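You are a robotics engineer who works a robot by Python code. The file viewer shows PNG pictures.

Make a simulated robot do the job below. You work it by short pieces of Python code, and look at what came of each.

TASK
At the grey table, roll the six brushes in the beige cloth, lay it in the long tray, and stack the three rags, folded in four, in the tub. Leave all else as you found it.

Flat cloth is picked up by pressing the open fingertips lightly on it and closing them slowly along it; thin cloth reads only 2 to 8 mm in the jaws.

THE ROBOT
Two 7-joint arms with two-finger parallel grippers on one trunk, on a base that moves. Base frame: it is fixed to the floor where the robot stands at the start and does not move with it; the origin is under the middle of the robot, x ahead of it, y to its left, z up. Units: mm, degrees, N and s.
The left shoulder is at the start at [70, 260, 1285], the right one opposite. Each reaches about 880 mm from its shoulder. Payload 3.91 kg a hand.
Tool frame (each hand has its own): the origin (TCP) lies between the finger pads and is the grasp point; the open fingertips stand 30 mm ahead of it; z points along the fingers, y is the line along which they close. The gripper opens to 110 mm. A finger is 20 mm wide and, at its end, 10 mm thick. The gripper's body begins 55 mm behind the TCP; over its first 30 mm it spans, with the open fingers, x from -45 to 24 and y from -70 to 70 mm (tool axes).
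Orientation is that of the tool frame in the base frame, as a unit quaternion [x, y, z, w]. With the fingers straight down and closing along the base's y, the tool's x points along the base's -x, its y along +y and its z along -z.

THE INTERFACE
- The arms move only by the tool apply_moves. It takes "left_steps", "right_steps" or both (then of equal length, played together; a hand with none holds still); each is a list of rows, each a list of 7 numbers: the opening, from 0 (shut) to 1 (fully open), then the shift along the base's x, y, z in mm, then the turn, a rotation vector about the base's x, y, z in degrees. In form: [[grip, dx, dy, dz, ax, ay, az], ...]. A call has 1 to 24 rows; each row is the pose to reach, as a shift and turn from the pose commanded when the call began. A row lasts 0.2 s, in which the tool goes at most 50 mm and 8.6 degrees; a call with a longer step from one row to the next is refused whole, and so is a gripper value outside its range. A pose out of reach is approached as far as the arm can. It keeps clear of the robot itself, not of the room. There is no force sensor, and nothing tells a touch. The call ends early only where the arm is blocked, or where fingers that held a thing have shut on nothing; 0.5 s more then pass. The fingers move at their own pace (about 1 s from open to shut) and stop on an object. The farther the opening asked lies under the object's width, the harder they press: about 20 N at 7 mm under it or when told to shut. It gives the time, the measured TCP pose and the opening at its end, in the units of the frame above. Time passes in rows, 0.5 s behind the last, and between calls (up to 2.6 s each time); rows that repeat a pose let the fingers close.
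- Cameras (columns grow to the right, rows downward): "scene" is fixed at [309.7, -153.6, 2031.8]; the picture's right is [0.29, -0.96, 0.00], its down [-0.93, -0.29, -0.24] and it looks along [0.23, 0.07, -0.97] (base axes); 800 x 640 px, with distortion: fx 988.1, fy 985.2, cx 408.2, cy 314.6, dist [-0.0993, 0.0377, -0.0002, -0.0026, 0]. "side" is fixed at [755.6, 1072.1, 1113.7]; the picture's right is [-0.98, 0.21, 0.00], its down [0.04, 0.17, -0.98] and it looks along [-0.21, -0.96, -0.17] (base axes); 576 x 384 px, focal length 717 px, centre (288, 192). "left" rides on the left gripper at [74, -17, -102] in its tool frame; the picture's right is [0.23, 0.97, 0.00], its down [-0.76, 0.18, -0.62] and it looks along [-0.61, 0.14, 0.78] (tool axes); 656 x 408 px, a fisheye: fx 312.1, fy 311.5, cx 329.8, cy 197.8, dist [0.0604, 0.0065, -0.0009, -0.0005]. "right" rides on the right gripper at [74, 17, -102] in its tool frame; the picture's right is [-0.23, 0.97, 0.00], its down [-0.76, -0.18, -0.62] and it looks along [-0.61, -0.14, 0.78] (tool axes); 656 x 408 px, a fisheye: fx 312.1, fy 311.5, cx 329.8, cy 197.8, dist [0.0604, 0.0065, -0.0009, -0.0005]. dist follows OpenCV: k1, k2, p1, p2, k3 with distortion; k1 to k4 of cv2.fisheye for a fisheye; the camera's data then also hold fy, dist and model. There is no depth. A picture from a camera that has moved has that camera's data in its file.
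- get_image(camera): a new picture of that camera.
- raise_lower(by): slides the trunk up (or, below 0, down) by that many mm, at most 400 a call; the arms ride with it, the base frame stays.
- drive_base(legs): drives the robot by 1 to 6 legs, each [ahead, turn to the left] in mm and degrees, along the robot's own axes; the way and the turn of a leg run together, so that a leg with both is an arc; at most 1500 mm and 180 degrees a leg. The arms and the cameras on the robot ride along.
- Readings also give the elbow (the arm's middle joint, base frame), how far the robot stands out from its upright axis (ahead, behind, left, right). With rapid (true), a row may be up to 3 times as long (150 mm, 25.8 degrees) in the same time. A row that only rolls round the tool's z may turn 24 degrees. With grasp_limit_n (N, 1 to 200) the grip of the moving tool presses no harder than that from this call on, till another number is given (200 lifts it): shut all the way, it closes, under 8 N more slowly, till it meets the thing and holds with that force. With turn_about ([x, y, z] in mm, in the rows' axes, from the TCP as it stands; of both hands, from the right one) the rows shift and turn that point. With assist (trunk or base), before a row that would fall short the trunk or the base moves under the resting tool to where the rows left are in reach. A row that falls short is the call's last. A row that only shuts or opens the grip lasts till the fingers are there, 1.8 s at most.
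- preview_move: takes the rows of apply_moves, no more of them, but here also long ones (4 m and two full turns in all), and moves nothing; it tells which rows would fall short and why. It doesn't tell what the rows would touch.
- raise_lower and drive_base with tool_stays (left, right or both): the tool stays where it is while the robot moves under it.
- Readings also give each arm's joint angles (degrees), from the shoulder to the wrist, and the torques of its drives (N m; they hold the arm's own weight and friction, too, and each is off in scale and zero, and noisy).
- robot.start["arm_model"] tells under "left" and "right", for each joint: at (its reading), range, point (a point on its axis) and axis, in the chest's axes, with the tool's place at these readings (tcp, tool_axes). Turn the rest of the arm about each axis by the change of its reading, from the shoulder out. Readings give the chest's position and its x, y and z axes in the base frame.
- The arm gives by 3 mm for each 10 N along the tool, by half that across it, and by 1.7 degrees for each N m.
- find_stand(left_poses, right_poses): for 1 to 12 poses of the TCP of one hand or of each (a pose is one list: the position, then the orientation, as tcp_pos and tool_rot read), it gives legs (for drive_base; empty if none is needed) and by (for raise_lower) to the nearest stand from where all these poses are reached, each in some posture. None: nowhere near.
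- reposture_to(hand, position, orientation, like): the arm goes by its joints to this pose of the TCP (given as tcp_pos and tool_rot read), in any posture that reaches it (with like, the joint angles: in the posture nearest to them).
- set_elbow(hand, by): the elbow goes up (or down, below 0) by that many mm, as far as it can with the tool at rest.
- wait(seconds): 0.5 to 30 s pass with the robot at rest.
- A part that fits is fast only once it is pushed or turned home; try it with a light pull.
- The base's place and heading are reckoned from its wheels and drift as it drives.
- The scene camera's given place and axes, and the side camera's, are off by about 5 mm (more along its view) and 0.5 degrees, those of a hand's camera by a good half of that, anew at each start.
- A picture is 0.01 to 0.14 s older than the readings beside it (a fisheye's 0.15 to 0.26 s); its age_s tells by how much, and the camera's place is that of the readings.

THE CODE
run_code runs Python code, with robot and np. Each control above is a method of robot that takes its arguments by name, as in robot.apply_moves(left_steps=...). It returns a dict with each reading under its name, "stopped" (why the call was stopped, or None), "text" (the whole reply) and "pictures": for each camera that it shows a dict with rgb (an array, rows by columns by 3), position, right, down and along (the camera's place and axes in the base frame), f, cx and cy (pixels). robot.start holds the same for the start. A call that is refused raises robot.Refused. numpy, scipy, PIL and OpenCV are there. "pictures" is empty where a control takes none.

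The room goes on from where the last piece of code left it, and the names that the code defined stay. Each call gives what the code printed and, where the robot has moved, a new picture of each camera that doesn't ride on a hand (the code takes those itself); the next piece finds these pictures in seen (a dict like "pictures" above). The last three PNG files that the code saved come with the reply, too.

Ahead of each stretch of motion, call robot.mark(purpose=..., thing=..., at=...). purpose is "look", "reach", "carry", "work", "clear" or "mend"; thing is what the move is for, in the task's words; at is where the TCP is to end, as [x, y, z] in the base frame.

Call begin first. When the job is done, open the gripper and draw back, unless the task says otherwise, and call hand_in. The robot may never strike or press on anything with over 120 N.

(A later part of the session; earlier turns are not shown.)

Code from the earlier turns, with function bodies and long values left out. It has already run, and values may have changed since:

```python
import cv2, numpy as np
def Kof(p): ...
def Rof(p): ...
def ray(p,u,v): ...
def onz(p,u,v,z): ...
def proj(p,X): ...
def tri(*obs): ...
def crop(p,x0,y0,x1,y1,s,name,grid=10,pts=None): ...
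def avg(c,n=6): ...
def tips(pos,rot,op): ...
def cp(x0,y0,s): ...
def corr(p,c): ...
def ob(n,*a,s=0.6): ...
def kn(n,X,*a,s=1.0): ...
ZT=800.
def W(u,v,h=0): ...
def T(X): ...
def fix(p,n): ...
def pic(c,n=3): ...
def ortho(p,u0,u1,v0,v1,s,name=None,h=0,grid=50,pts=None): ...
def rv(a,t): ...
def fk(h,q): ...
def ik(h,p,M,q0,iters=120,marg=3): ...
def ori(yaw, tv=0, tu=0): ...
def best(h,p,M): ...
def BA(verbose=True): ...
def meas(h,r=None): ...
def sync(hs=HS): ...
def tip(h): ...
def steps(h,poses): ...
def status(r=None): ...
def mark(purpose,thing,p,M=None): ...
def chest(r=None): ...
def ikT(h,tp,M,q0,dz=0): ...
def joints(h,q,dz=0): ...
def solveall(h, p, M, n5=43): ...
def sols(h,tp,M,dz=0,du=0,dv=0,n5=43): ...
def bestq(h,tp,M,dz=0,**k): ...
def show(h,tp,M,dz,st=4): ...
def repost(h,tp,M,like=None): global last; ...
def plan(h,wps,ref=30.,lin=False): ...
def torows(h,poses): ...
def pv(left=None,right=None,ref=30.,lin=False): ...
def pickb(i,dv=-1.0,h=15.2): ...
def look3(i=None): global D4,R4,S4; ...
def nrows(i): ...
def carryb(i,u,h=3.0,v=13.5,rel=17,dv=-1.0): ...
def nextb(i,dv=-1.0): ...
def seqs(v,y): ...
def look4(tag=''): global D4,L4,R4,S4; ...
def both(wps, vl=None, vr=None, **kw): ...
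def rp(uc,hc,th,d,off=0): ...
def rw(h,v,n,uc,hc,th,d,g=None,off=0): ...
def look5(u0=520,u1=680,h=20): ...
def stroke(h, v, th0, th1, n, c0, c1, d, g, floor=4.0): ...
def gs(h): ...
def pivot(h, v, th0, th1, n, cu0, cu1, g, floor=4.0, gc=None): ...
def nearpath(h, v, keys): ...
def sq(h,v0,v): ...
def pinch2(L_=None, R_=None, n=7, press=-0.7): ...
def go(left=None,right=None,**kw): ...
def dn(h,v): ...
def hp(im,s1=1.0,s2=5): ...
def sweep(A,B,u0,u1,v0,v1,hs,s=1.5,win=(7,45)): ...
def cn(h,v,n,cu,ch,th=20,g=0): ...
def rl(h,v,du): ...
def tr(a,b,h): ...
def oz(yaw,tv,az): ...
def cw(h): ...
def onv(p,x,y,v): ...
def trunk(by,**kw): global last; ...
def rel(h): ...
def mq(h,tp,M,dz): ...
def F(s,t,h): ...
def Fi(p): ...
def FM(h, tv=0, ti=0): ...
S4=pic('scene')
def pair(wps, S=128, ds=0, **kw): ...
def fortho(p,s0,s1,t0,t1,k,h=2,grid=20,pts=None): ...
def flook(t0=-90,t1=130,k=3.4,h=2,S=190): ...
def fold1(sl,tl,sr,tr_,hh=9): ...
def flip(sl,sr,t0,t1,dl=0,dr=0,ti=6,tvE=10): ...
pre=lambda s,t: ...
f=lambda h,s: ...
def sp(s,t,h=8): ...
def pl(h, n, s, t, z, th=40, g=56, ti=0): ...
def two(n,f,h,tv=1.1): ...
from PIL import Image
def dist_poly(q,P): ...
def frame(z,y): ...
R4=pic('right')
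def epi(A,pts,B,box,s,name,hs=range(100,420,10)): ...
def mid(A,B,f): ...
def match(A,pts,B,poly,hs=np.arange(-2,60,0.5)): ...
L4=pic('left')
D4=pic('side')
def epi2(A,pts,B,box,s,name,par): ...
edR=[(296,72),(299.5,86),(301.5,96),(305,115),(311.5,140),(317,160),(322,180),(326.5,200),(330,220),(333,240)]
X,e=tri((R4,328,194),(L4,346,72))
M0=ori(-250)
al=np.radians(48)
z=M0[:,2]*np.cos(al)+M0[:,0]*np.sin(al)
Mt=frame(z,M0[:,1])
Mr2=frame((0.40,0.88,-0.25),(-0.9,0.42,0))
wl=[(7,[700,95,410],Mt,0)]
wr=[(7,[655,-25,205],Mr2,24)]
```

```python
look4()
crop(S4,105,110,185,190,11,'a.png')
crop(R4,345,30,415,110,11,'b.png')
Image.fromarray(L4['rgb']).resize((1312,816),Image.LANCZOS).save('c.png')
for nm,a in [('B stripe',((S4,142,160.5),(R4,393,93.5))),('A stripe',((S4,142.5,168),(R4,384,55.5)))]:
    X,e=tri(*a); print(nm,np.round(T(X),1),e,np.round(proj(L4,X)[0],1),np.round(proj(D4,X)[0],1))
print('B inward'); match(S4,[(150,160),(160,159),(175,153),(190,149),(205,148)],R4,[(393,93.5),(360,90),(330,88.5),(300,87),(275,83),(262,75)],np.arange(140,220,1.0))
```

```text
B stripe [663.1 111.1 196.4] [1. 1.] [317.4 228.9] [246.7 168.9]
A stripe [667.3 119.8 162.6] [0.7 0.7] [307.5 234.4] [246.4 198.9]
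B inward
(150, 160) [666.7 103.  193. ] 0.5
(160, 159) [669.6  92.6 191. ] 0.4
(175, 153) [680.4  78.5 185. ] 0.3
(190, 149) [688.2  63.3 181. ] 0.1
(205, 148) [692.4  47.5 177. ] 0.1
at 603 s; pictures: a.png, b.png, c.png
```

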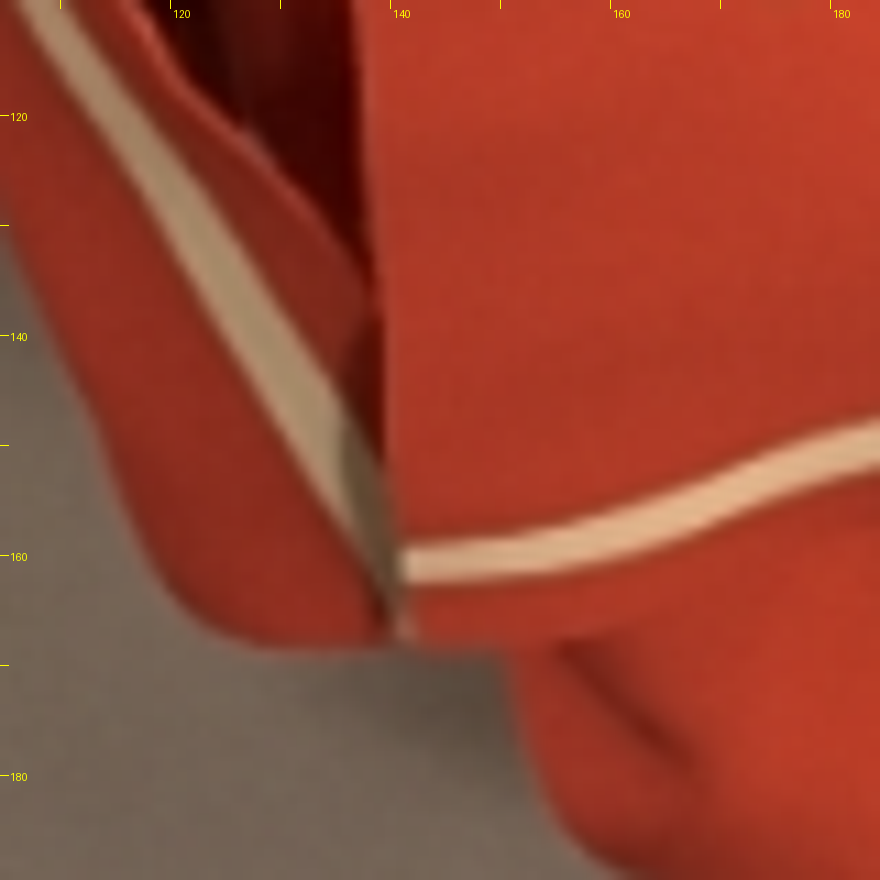

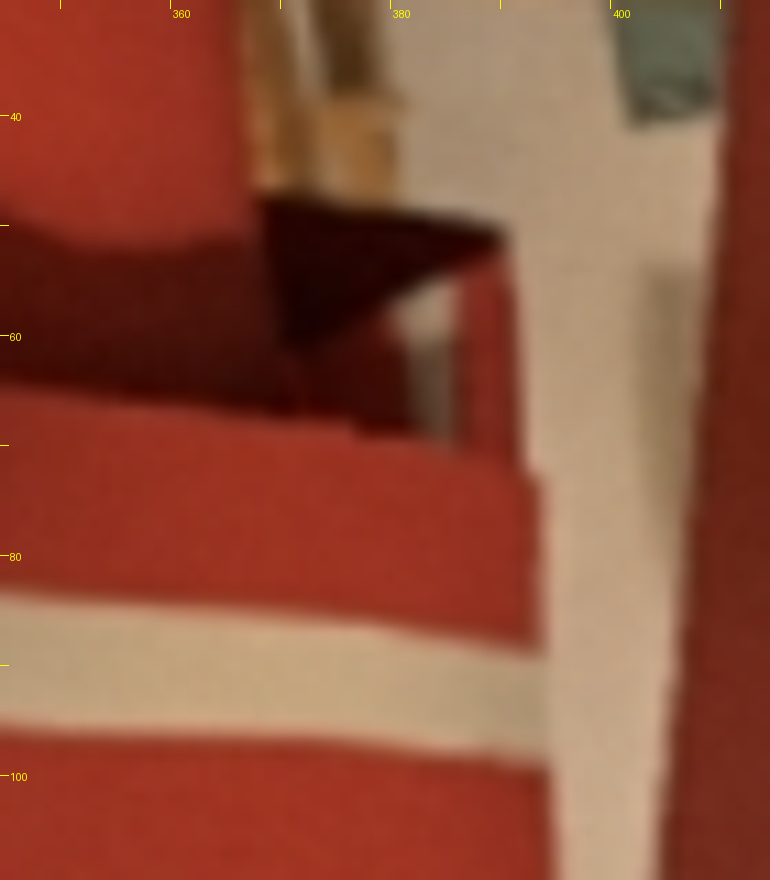

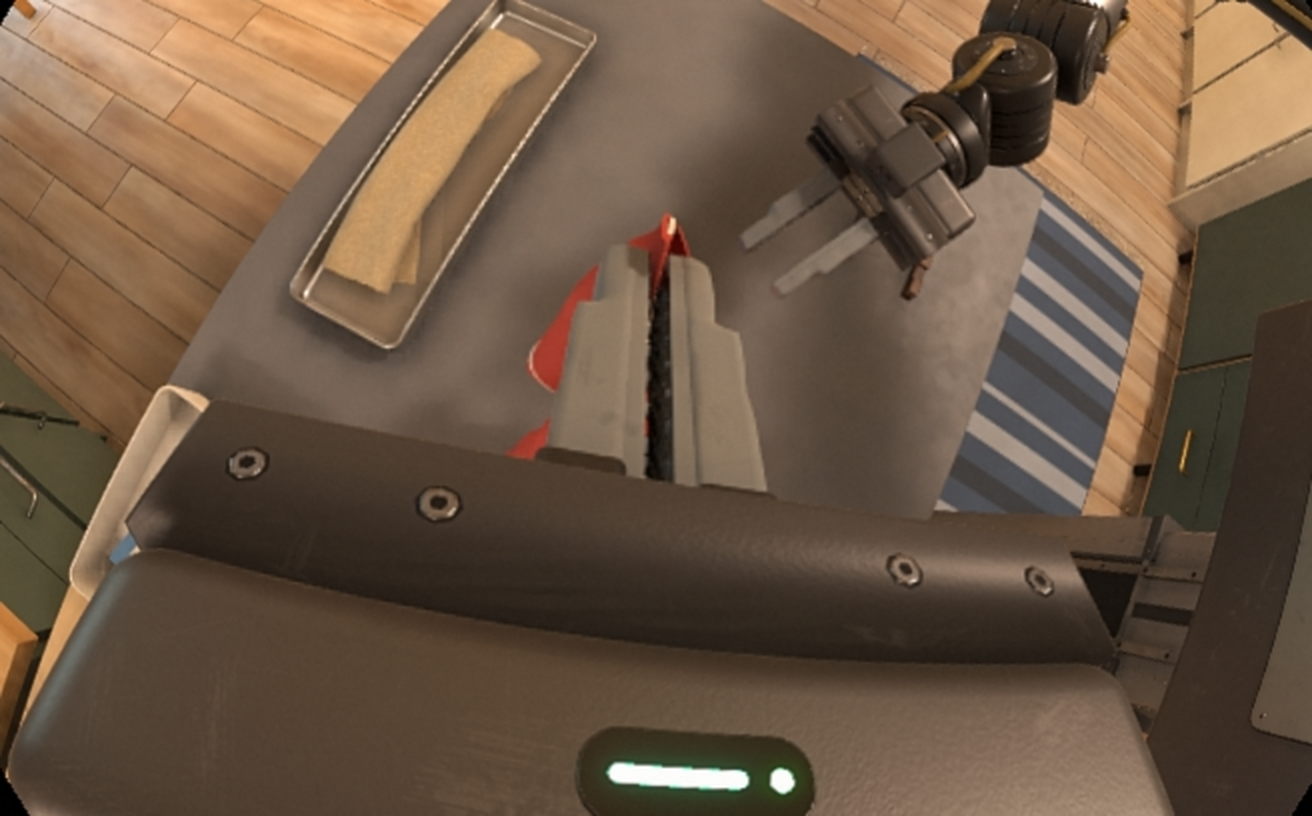

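```python
def tiltx(yaw,al):
    M0=ori(yaw); al=np.radians(al)
    return frame(M0[:,2]*np.cos(al)+M0[:,0]*np.sin(al),M0[:,1])
for p,y,a in (([700,130,410],-280,-35),([720,150,410],-280,-35),([700,130,400],-270,-30),([720,130,400],-290,-35)):
    print(p,y,a); pv([(6,[705,105,412],tiltx(-260,5),0),(6,p,tiltx(y,a),0)],None)
```

```text
[700, 130, 410] -280 -35
left 12 rows; max step 4.6 mm 7.4 deg
every row is in reach
[720, 150, 410] -280 -35
left 12 rows; max step 8.1 mm 7.4 deg
every row is in reach
[700, 130, 400] -270 -30
left 12 rows; max step 5.4 mm 7.3 deg
every row is in reach
[720, 130, 400] -290 -35
left 12 rows; max step 5.9 mm 8.3 deg
every row is in reach
at 603 s; pictures: scene, side
```

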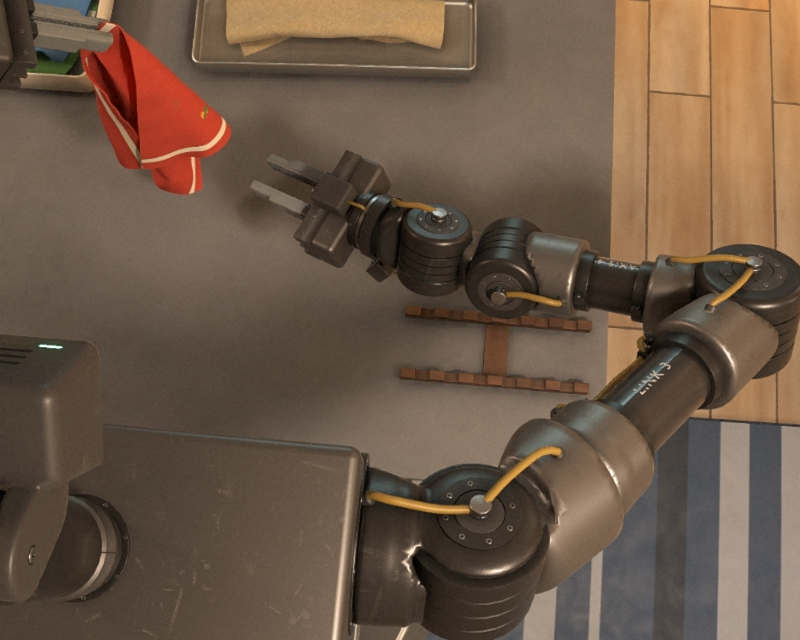

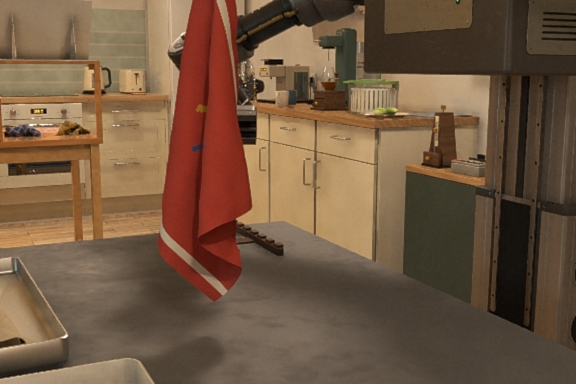

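```python
wl=[(6,[700,100,412],tiltx(-260,5),0),(6,[700,115,410],tiltx(-275,-35),0)]
if pv(wl,None):
    mark('work','red rag',[700,115,410],tiltx(-275,-35))
    go(left=wl)
    robot.wait(seconds=4)
    look4()
    crop(S4,60,20,280,240,4,'a.png')
    crop(R4,220,0,440,250,4,'b.png')
    crop(D4,110,60,290,330,3,'c.png')
```

```text
left 12 rows; max step 4.1 mm 7.3 deg
left hand would fall short: row 12 (row 12: the arm would meet the robot's body; short by 3.0 mm and 7.0 degrees; the last pose is in reach with the trunk moved by 50.0 mm; with assist the robot looks for a place from which the rows are in reach)
at 603 s; pictures: scene, side
```

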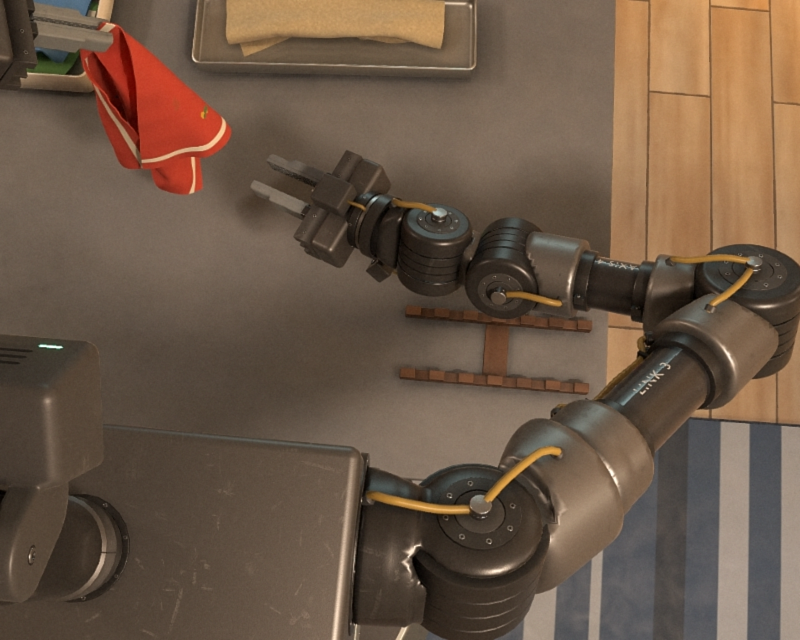

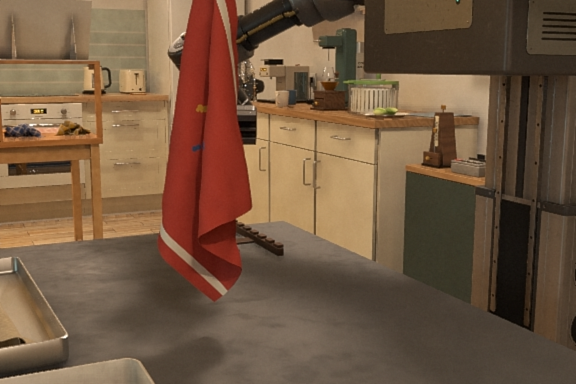

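```python
wl=[(6,[705,105,412],tiltx(-260,5),0),(6,[705,135,408],tiltx(-278,-34),0)]
if pv(wl,None):
    mark('work','red rag',[705,135,408],tiltx(-278,-34))
    go(left=wl)
    robot.wait(seconds=4)
    look4()
    crop(S4,60,20,280,240,4,'a.png')
    crop(R4,220,0,440,250,4,'b.png')
    crop(D4,110,60,290,330,3,'c.png')
```

```text
left 12 rows; max step 4.7 mm 7.3 deg
every row is in reach
left tip [706.3 134.1 407.8] err [ 1.3 -0.9 -0.2] rot err 0.1 open 2.7 q [ 141.  -15. -137.   94.  -73.   45. -108.] elbow [516. 134. 747.]
right tip [655.8 -26.  204.5] err [ 0.8 -1.  -0.5] rot err 0.4 open 23.8 q [  59.   46. -100.  125.   10.  -17.   56.] elbow [ 512. -516.  329.]
t 606.3 chest z 1288.2 stopped None
at 610 s; pictures: scene, side, a.png, b.png, c.png
```

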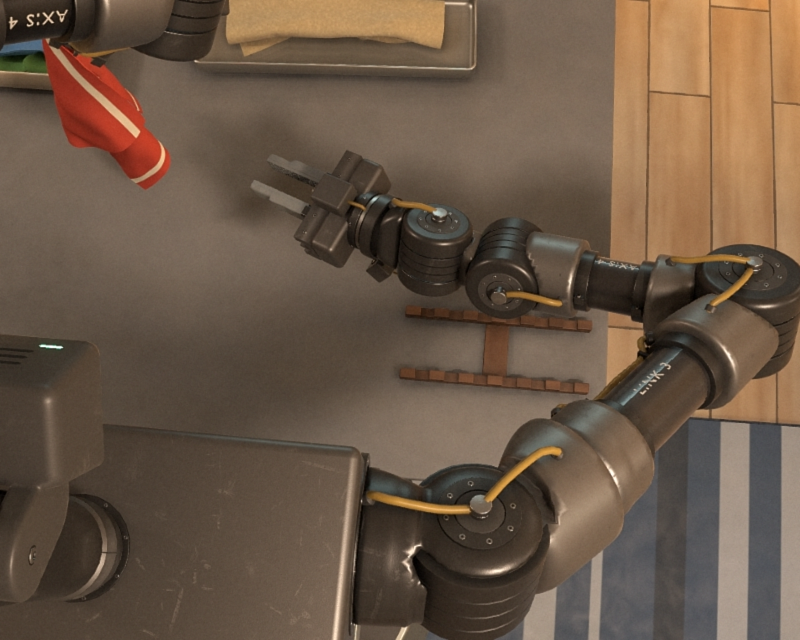

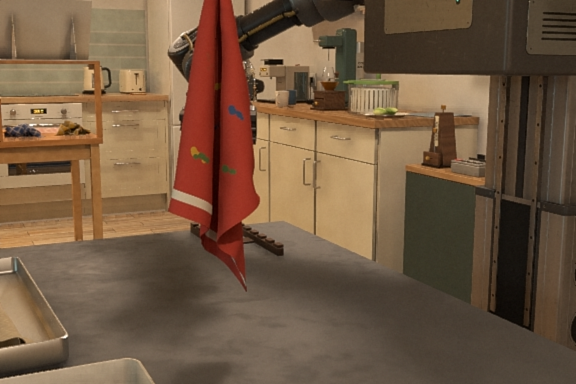

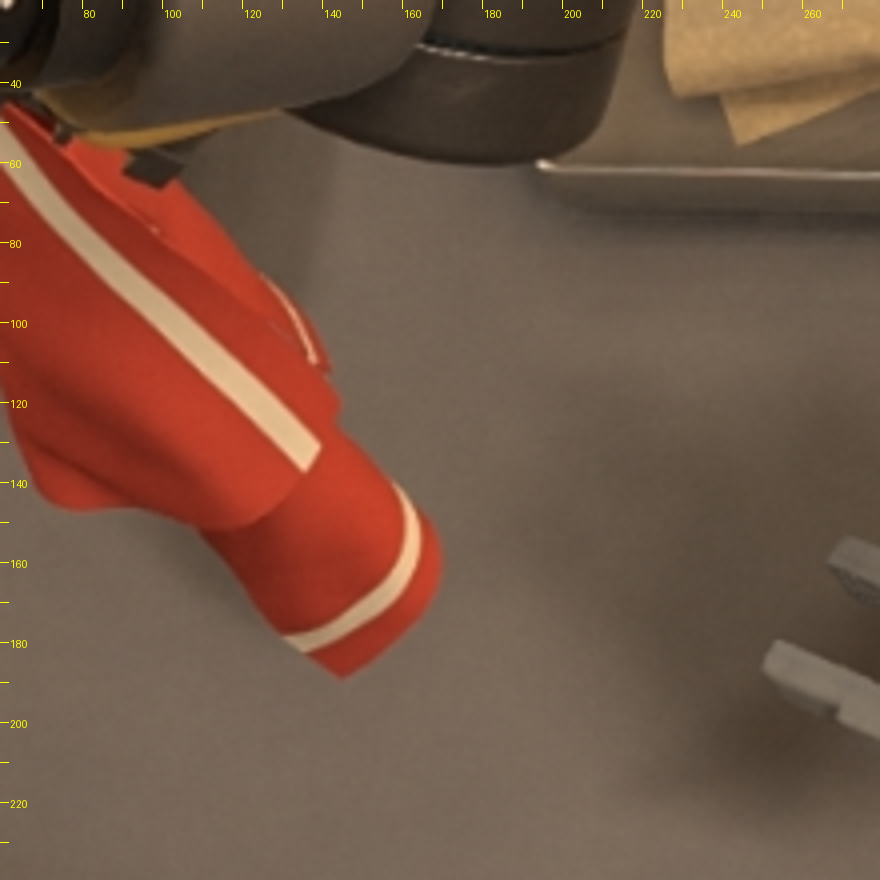

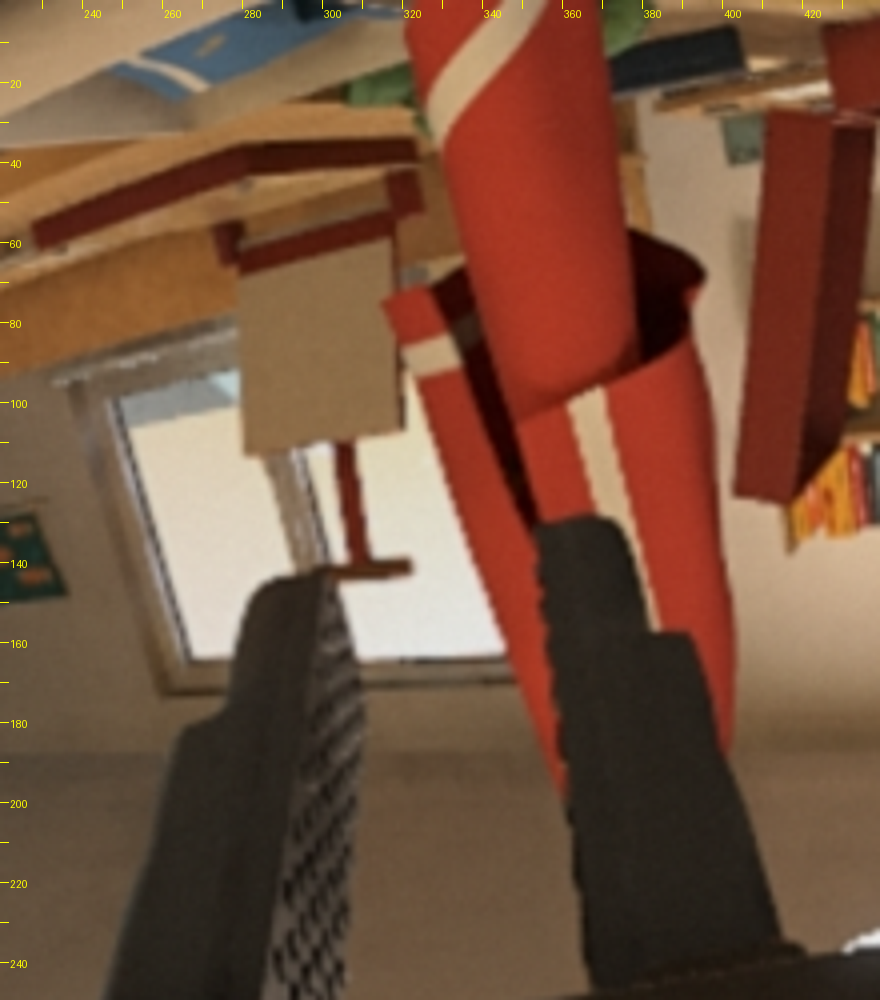

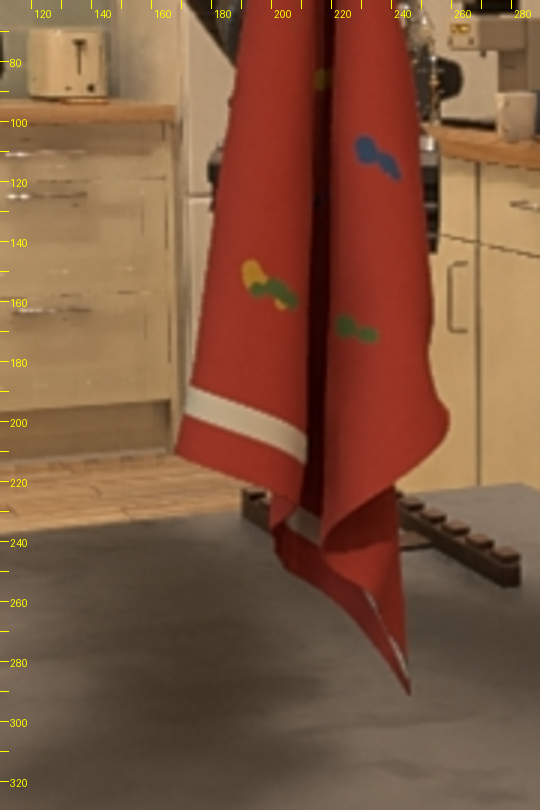

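```python
look4()
crop(S4,100,70,170,140,12,'a.png')
crop(R4,305,50,385,140,10,'b.png')
crop(L4,240,0,440,200,4,'c.png')
for nm,a in [('B stripe',((S4,137.5,110),(R4,333,87))),('A corner',((S4,144,121),(R4,348,106))),('A stripe',((S4,138,134),(R4,365,98)))]:
    X,e=tri(*a); print(nm,np.round(T(X),1),e,np.round(proj(L4,X)[0],1),np.round(proj(D4,X)[0],1))
```

```text
B stripe [729.4 130.3 183.1] [1. 1.] [333.2 -79.4] [197.5 186.5]
A corner [709.  114.2 202.1] [0.2 0.2] [356.9 -85.1] [210.  166.5]
A stripe [693.7 120.1 198. ] [1. 1.] [374.8 -77.9] [224.6 170.1]
at 610 s; pictures: a.png, b.png, c.png
```

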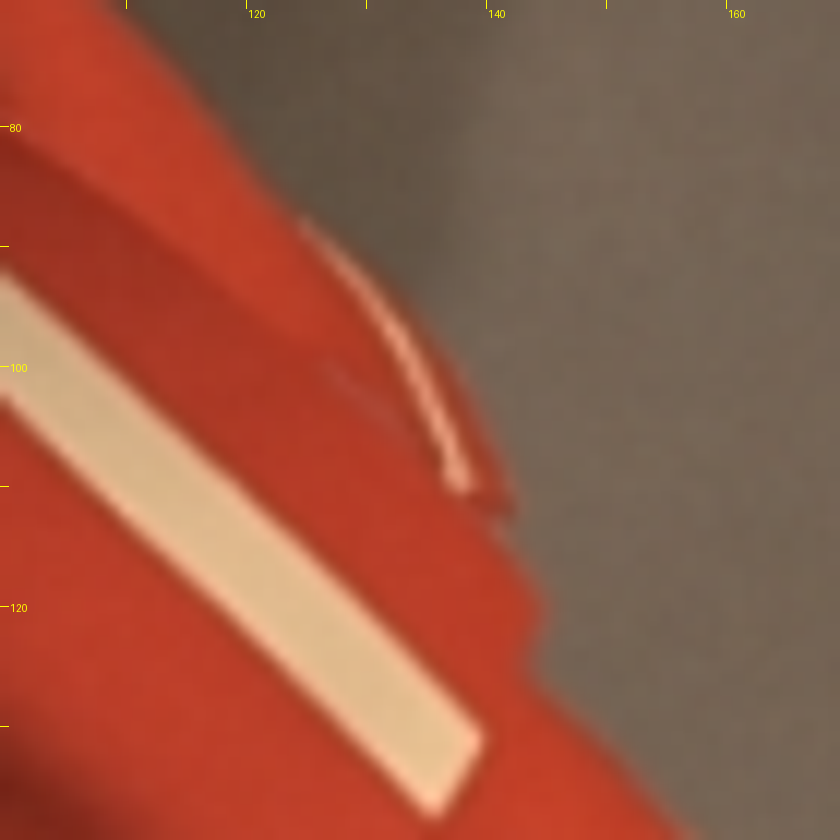

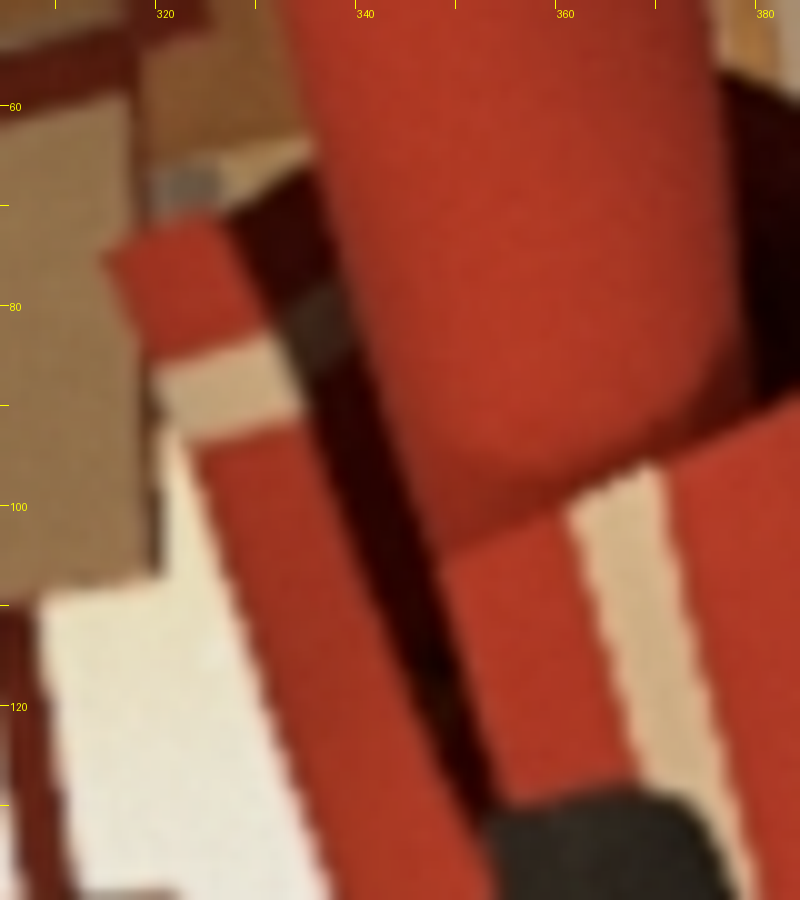

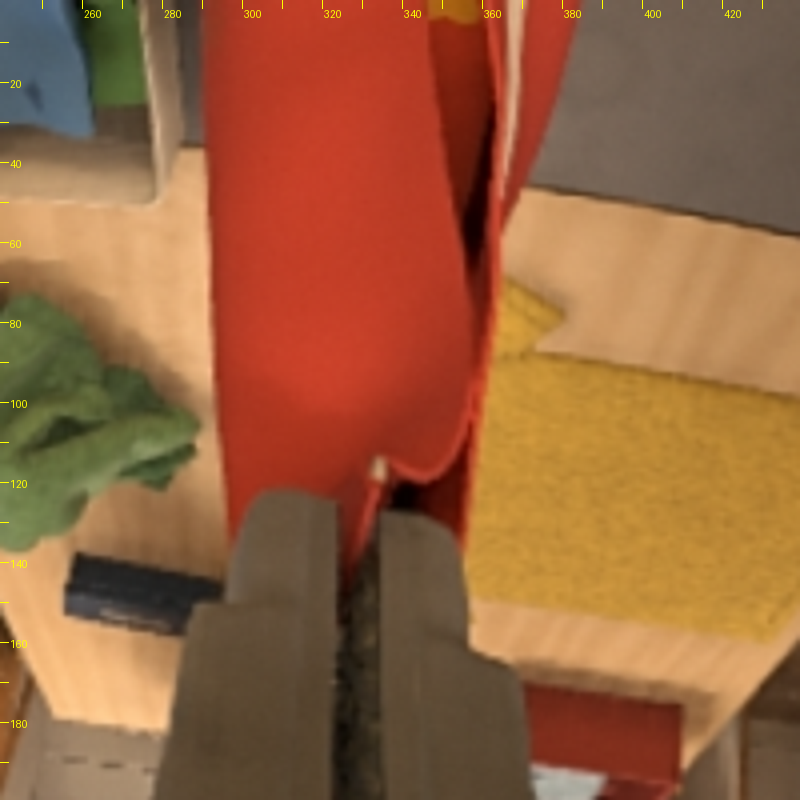

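```python
Mb=frame((0.35,0.93,-0.08),(-0.93,0.35,-0.08))
pb=np.array([750.3,149.5,180.0]); db=Mb[:,2]
wr=[(6,list(pb-50*db),Mb,30)]
pv(None,wr+[(3,list(pb),Mb,30)])
if pv(None,wr):
    mark('reach','red rag',list(pb),Mb)
    go(right=wr)
    look4()
    crop(S4,90,60,210,180,8,'a.png')
    crop(R4,230,40,430,240,5,'b.png')
```

```text
right 9 rows; max step 30.2 mm 2.0 deg
every row is in reach
right 6 rows; max step 25.3 mm 2.0 deg
every row is in reach
left tip [706.2 133.7 407.9] err [ 1.2 -1.3 -0.1] rot err 0.1 open 2.7 q [ 141.  -15. -137.   93.  -73.   45. -108.] elbow [515. 134. 747.]
right tip [733.3 101.4 183.6] err [ 0.5 -1.4 -0.5] rot err 0.3 open 30.0 q [ 57.  23. -98.  96.  15.  -2.  53.] elbow [ 569. -387.  281.]
t 612.0 chest z 1287.3 stopped None
at 612 s; pictures: scene, side, c.png, a.png, b.png
```

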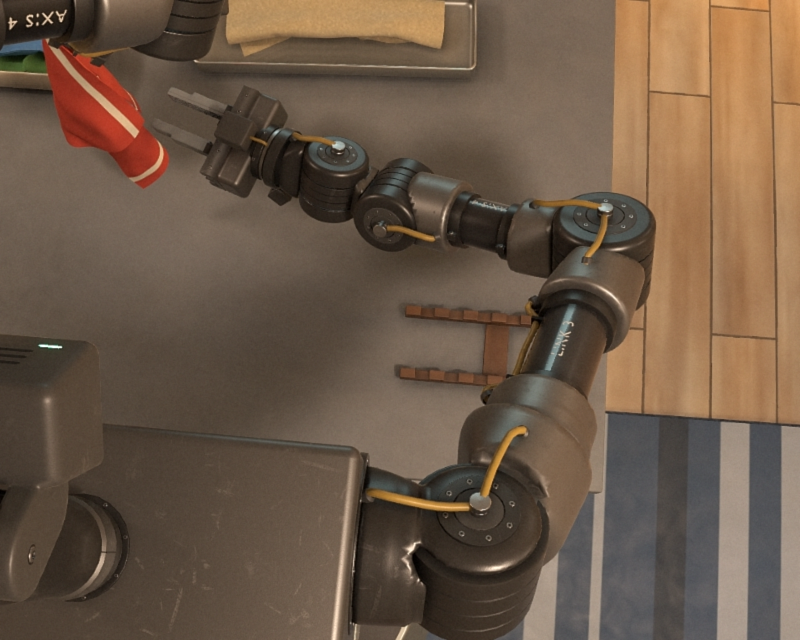

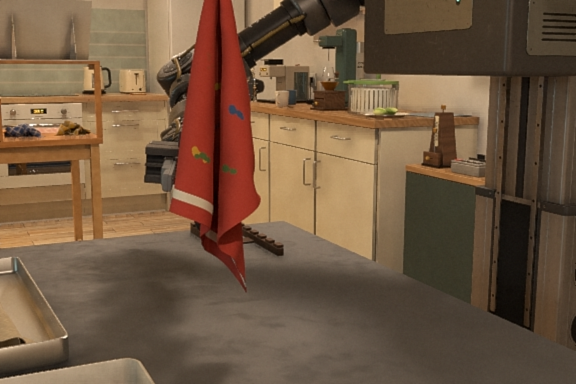

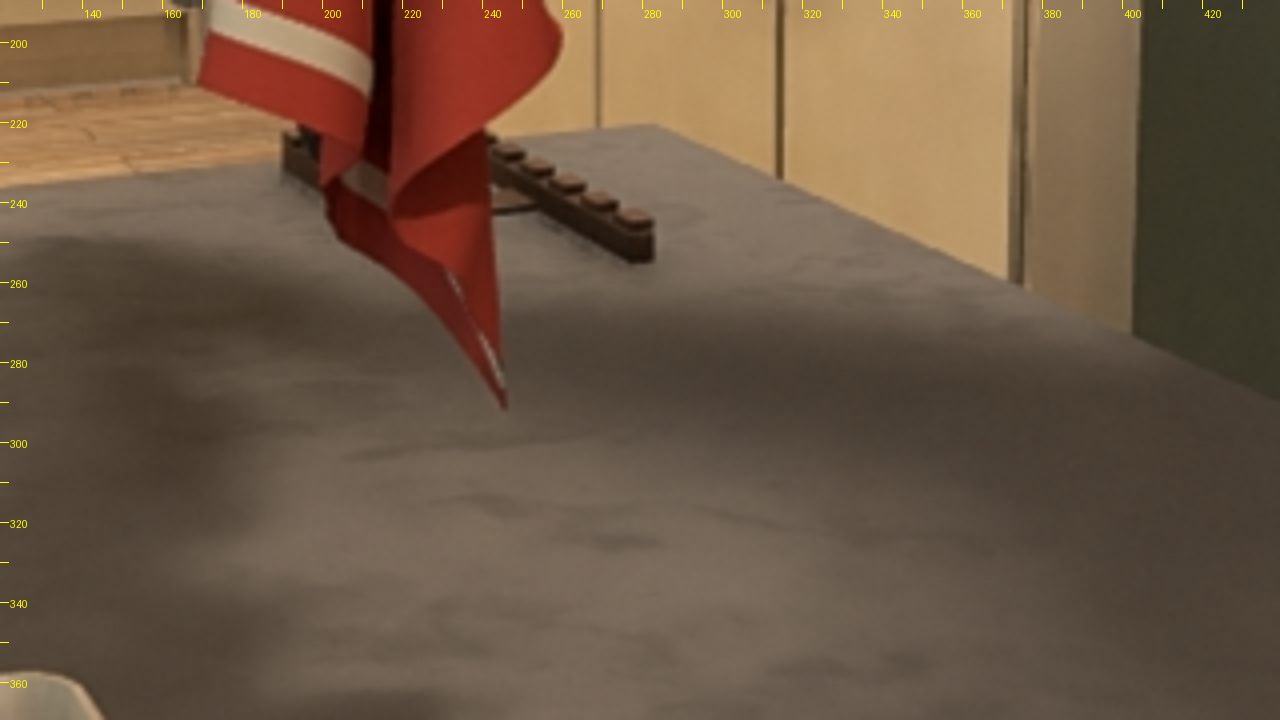

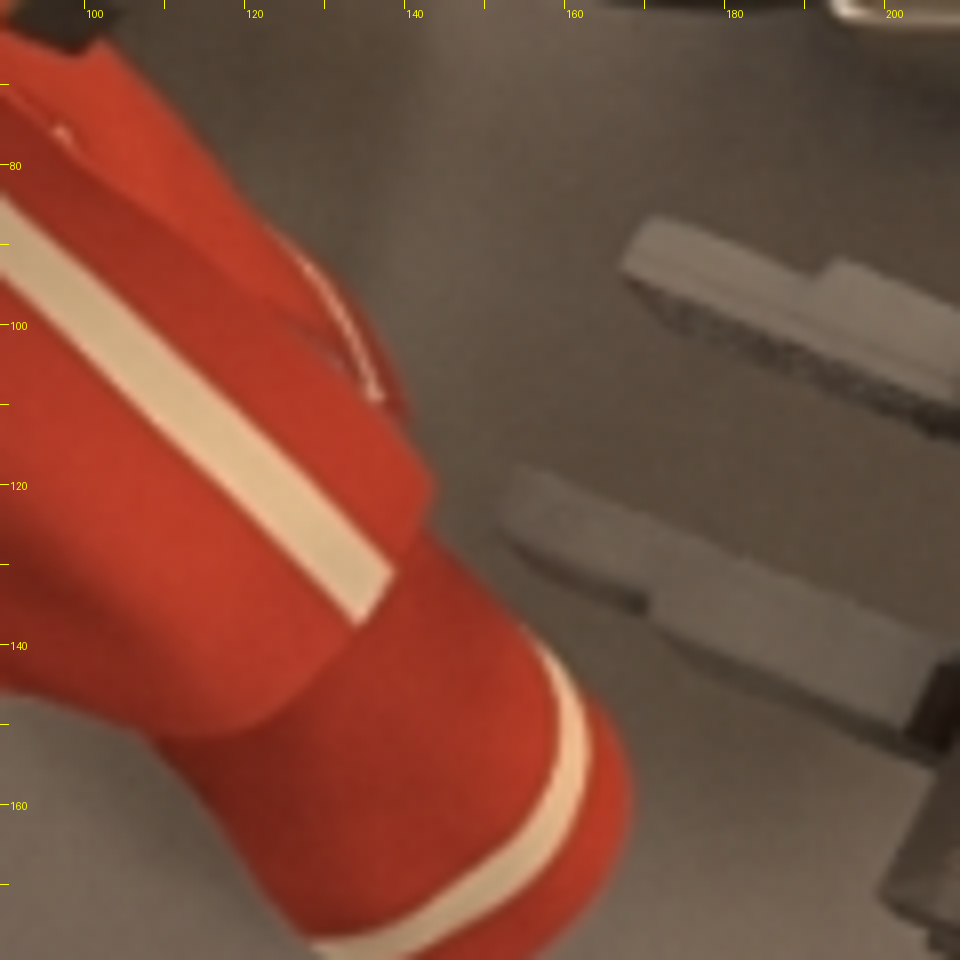

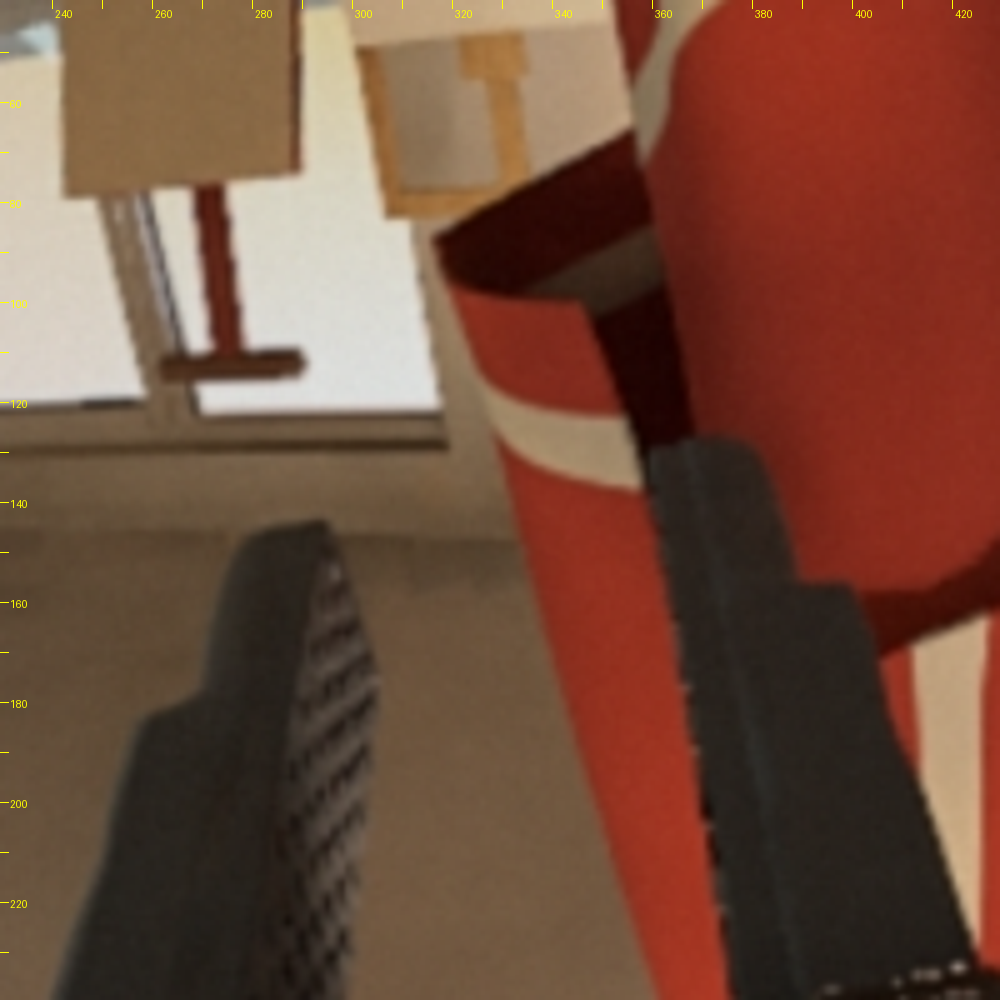

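```python
tp=np.array([733.3,101.4,183.6])
def tool(X): return np.round(Mb.T@(np.array(T(X))-tp),1)
for nm,a in [('corner',((S4,141,112),(R4,346,99.5))),('stripe',((S4,136.3,109),(R4,356.5,130)))]:
    X,e=tri(*a); print(nm,np.round(T(X),1),e,tool(X))
# rays in tool axes, at depths ahead of the fingertips
def rayt(p,x,y,zs):
    a=np.array(p['position'],float); b=onz(p,x,y,ZT+181); A=Mb.T@(np.array(T(a))-tp); B=Mb.T@(np.array(T(b))-tp)
    return [np.round(A+(B-A)*(z-A[2])/(B[2]-A[2]),1) for z in zs]
print('cam',tool(np.array(R4['position'])))
print('lobe side',rayt(R4,368,122,(15,25,35)),rayt(R4,363,100,(15,25,35)))
print('finger inner tip',rayt(R4,359.5,130,(0,)),'outer',rayt(R4,381,129,(0,)),'other finger',rayt(R4,294.5,144,(0,)))
print('flap outer',rayt(R4,329,125,(40,50,60)))
for x,y in [(133,99),(129,93),(124,88)]: print(tool(onz(S4,x,y,ZT+183)))
```

```text
corner [734.4 131.7 165.8] [1.5 1.5] [14.6 10.9 30. ]
stripe [730.1 131.6 183.8] [1.1 1.1] [-3.5 13.4 27. ]
cam [  75.8   16.5 -133.5]
lobe side [array([ 5.9, 21.4, 15. ]), array([ 1.2, 21.7, 25. ]), array([-3.5, 22. , 35. ])] [array([18.4, 21. , 15. ]), array([14.6, 21.2, 25. ]), array([10.7, 21.5, 35. ])]
finger inner tip [array([ 9.7, 16.3,  0. ])] outer [array([ 8.1, 26.3,  0. ])] other finger [array([  9.5, -15.7,   0. ])]
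flap outer [array([-2.6, -1.3, 40. ]), array([-7.1, -2.3, 50. ]), array([-11.7,  -3.3,  60. ])]
[-2.6  2.7 37.2]
[-2.9 -1.9 45.2]
[-3.3 -5.  53.6]
at 612 s; pictures: none, as the robot has not moved
```

```python
p0=np.array(tip('right'))
p1=p0+Mb@np.array([0,-1.5,33]); p2=p0+Mb@np.array([0,-3.5,49])
wr=[(2,list(p1),Mb,30),(2,list(p2),Mb,30),(1,)]
if pv(None,wr):
    mark('reach','red rag',list(p2),Mb)
    go(right=wr)
    look4()
    crop(S4,90,50,210,170,8,'a.png')
    crop(R4,230,40,430,240,5,'b.png')
```

```text
right 5 rows; max step 19.0 mm 0.0 deg
every row is in reach
left tip [706.5 134.3 407.7] err [ 1.5 -0.7 -0.3] rot err 0.1 open 2.7 q [ 141.  -15. -137.   93.  -73.   45. -108.] elbow [515. 134. 747.]
right tip [754.2 146.1 179.1] err [ 1.  -1.2 -1.2] rot err 0.3 open 30.0 q [ 57.  16. -96.  88.  13.  -1.  54.] elbow [ 580. -342.  275.]
t 613.2 chest z 1287.3 stopped None
at 613 s; pictures: scene, side, c.png, a.png, b.png
```

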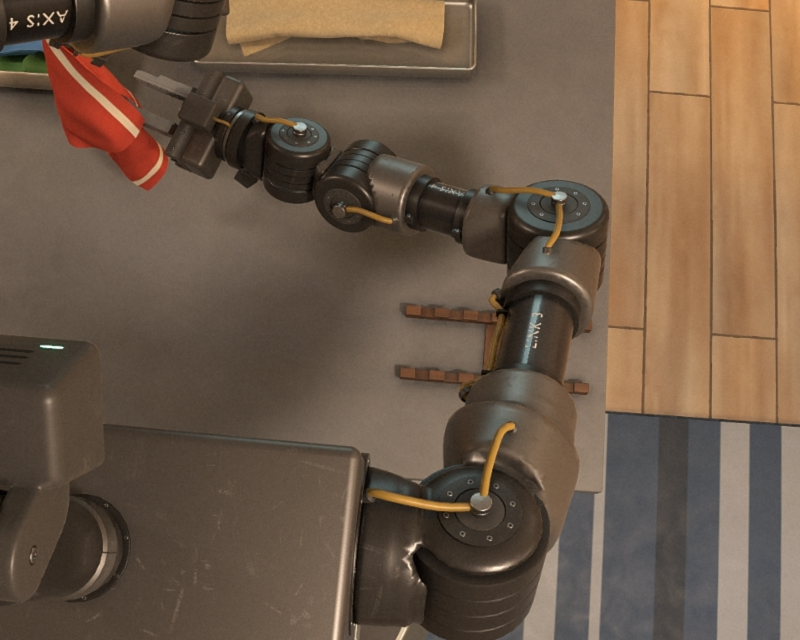

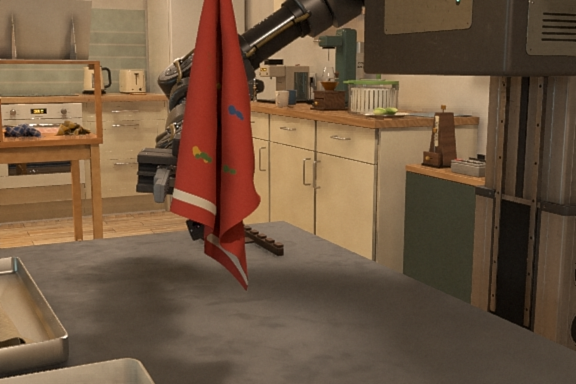

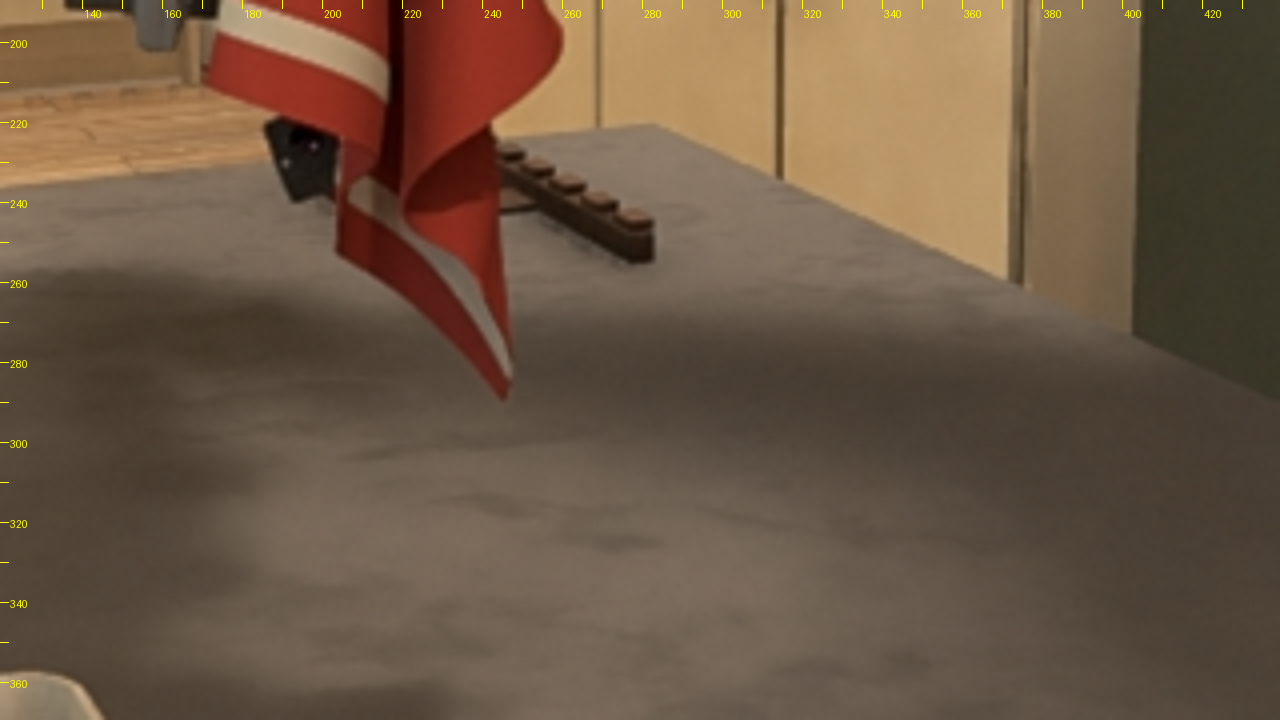

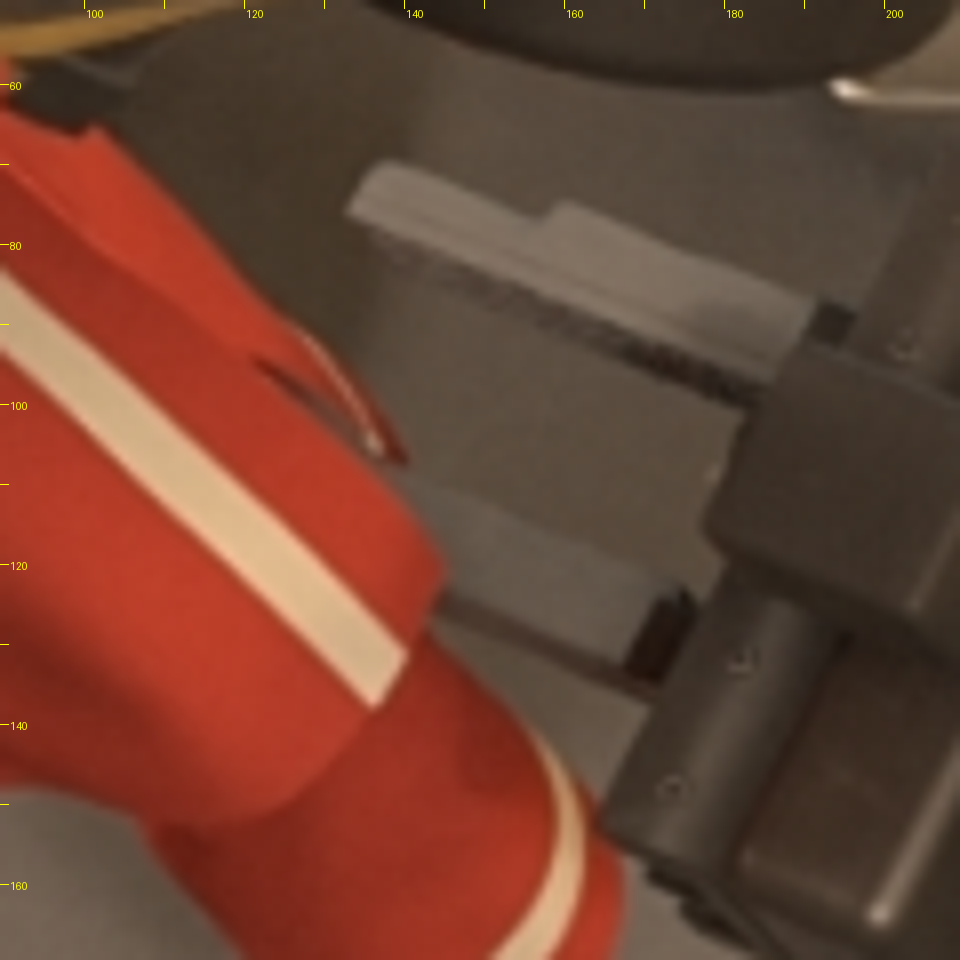

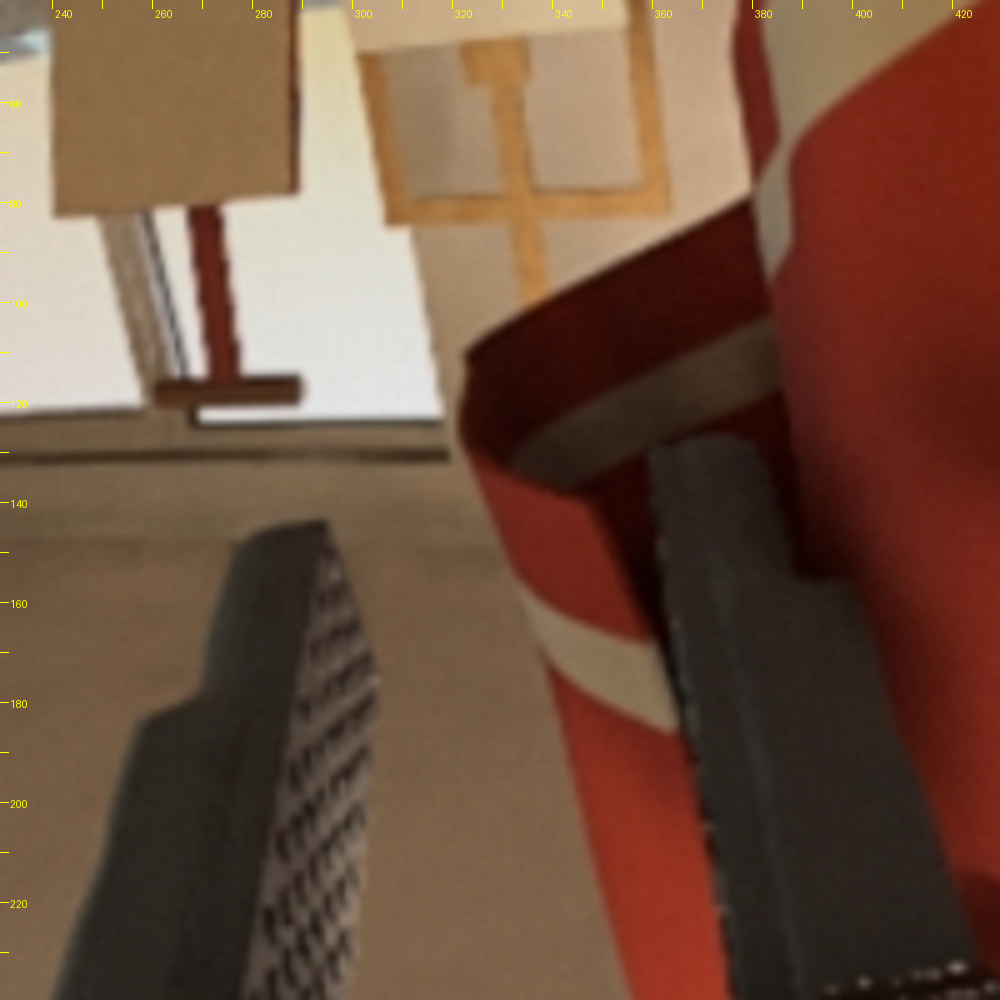

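```python
p3=np.array(tip('right'))+Mb@np.array([0,5,1])
go(right=[(4,list(p3),Mb,0),(2,)])
look4()
crop(S4,90,50,210,170,8,'a.png')
crop(R4,230,40,430,240,5,'b.png')
```

```text
left tip [706.3 133.9 407.7] err [ 1.3 -1.1 -0.3] rot err 0.1 open 2.7 q [ 141.  -15. -137.   94.  -73.   45. -108.] elbow [516. 134. 747.]
right tip [749.8 149.1 179.3] err [ 0.9 -0.9 -0.6] rot err 0.3 open 2.0 q [ 57.  16. -98.  88.  14.  -2.  54.] elbow [ 581. -339.  276.]
t 615.5 chest z 1288.1 stopped None
at 616 s; pictures: scene, side, c.png, a.png, b.png
```

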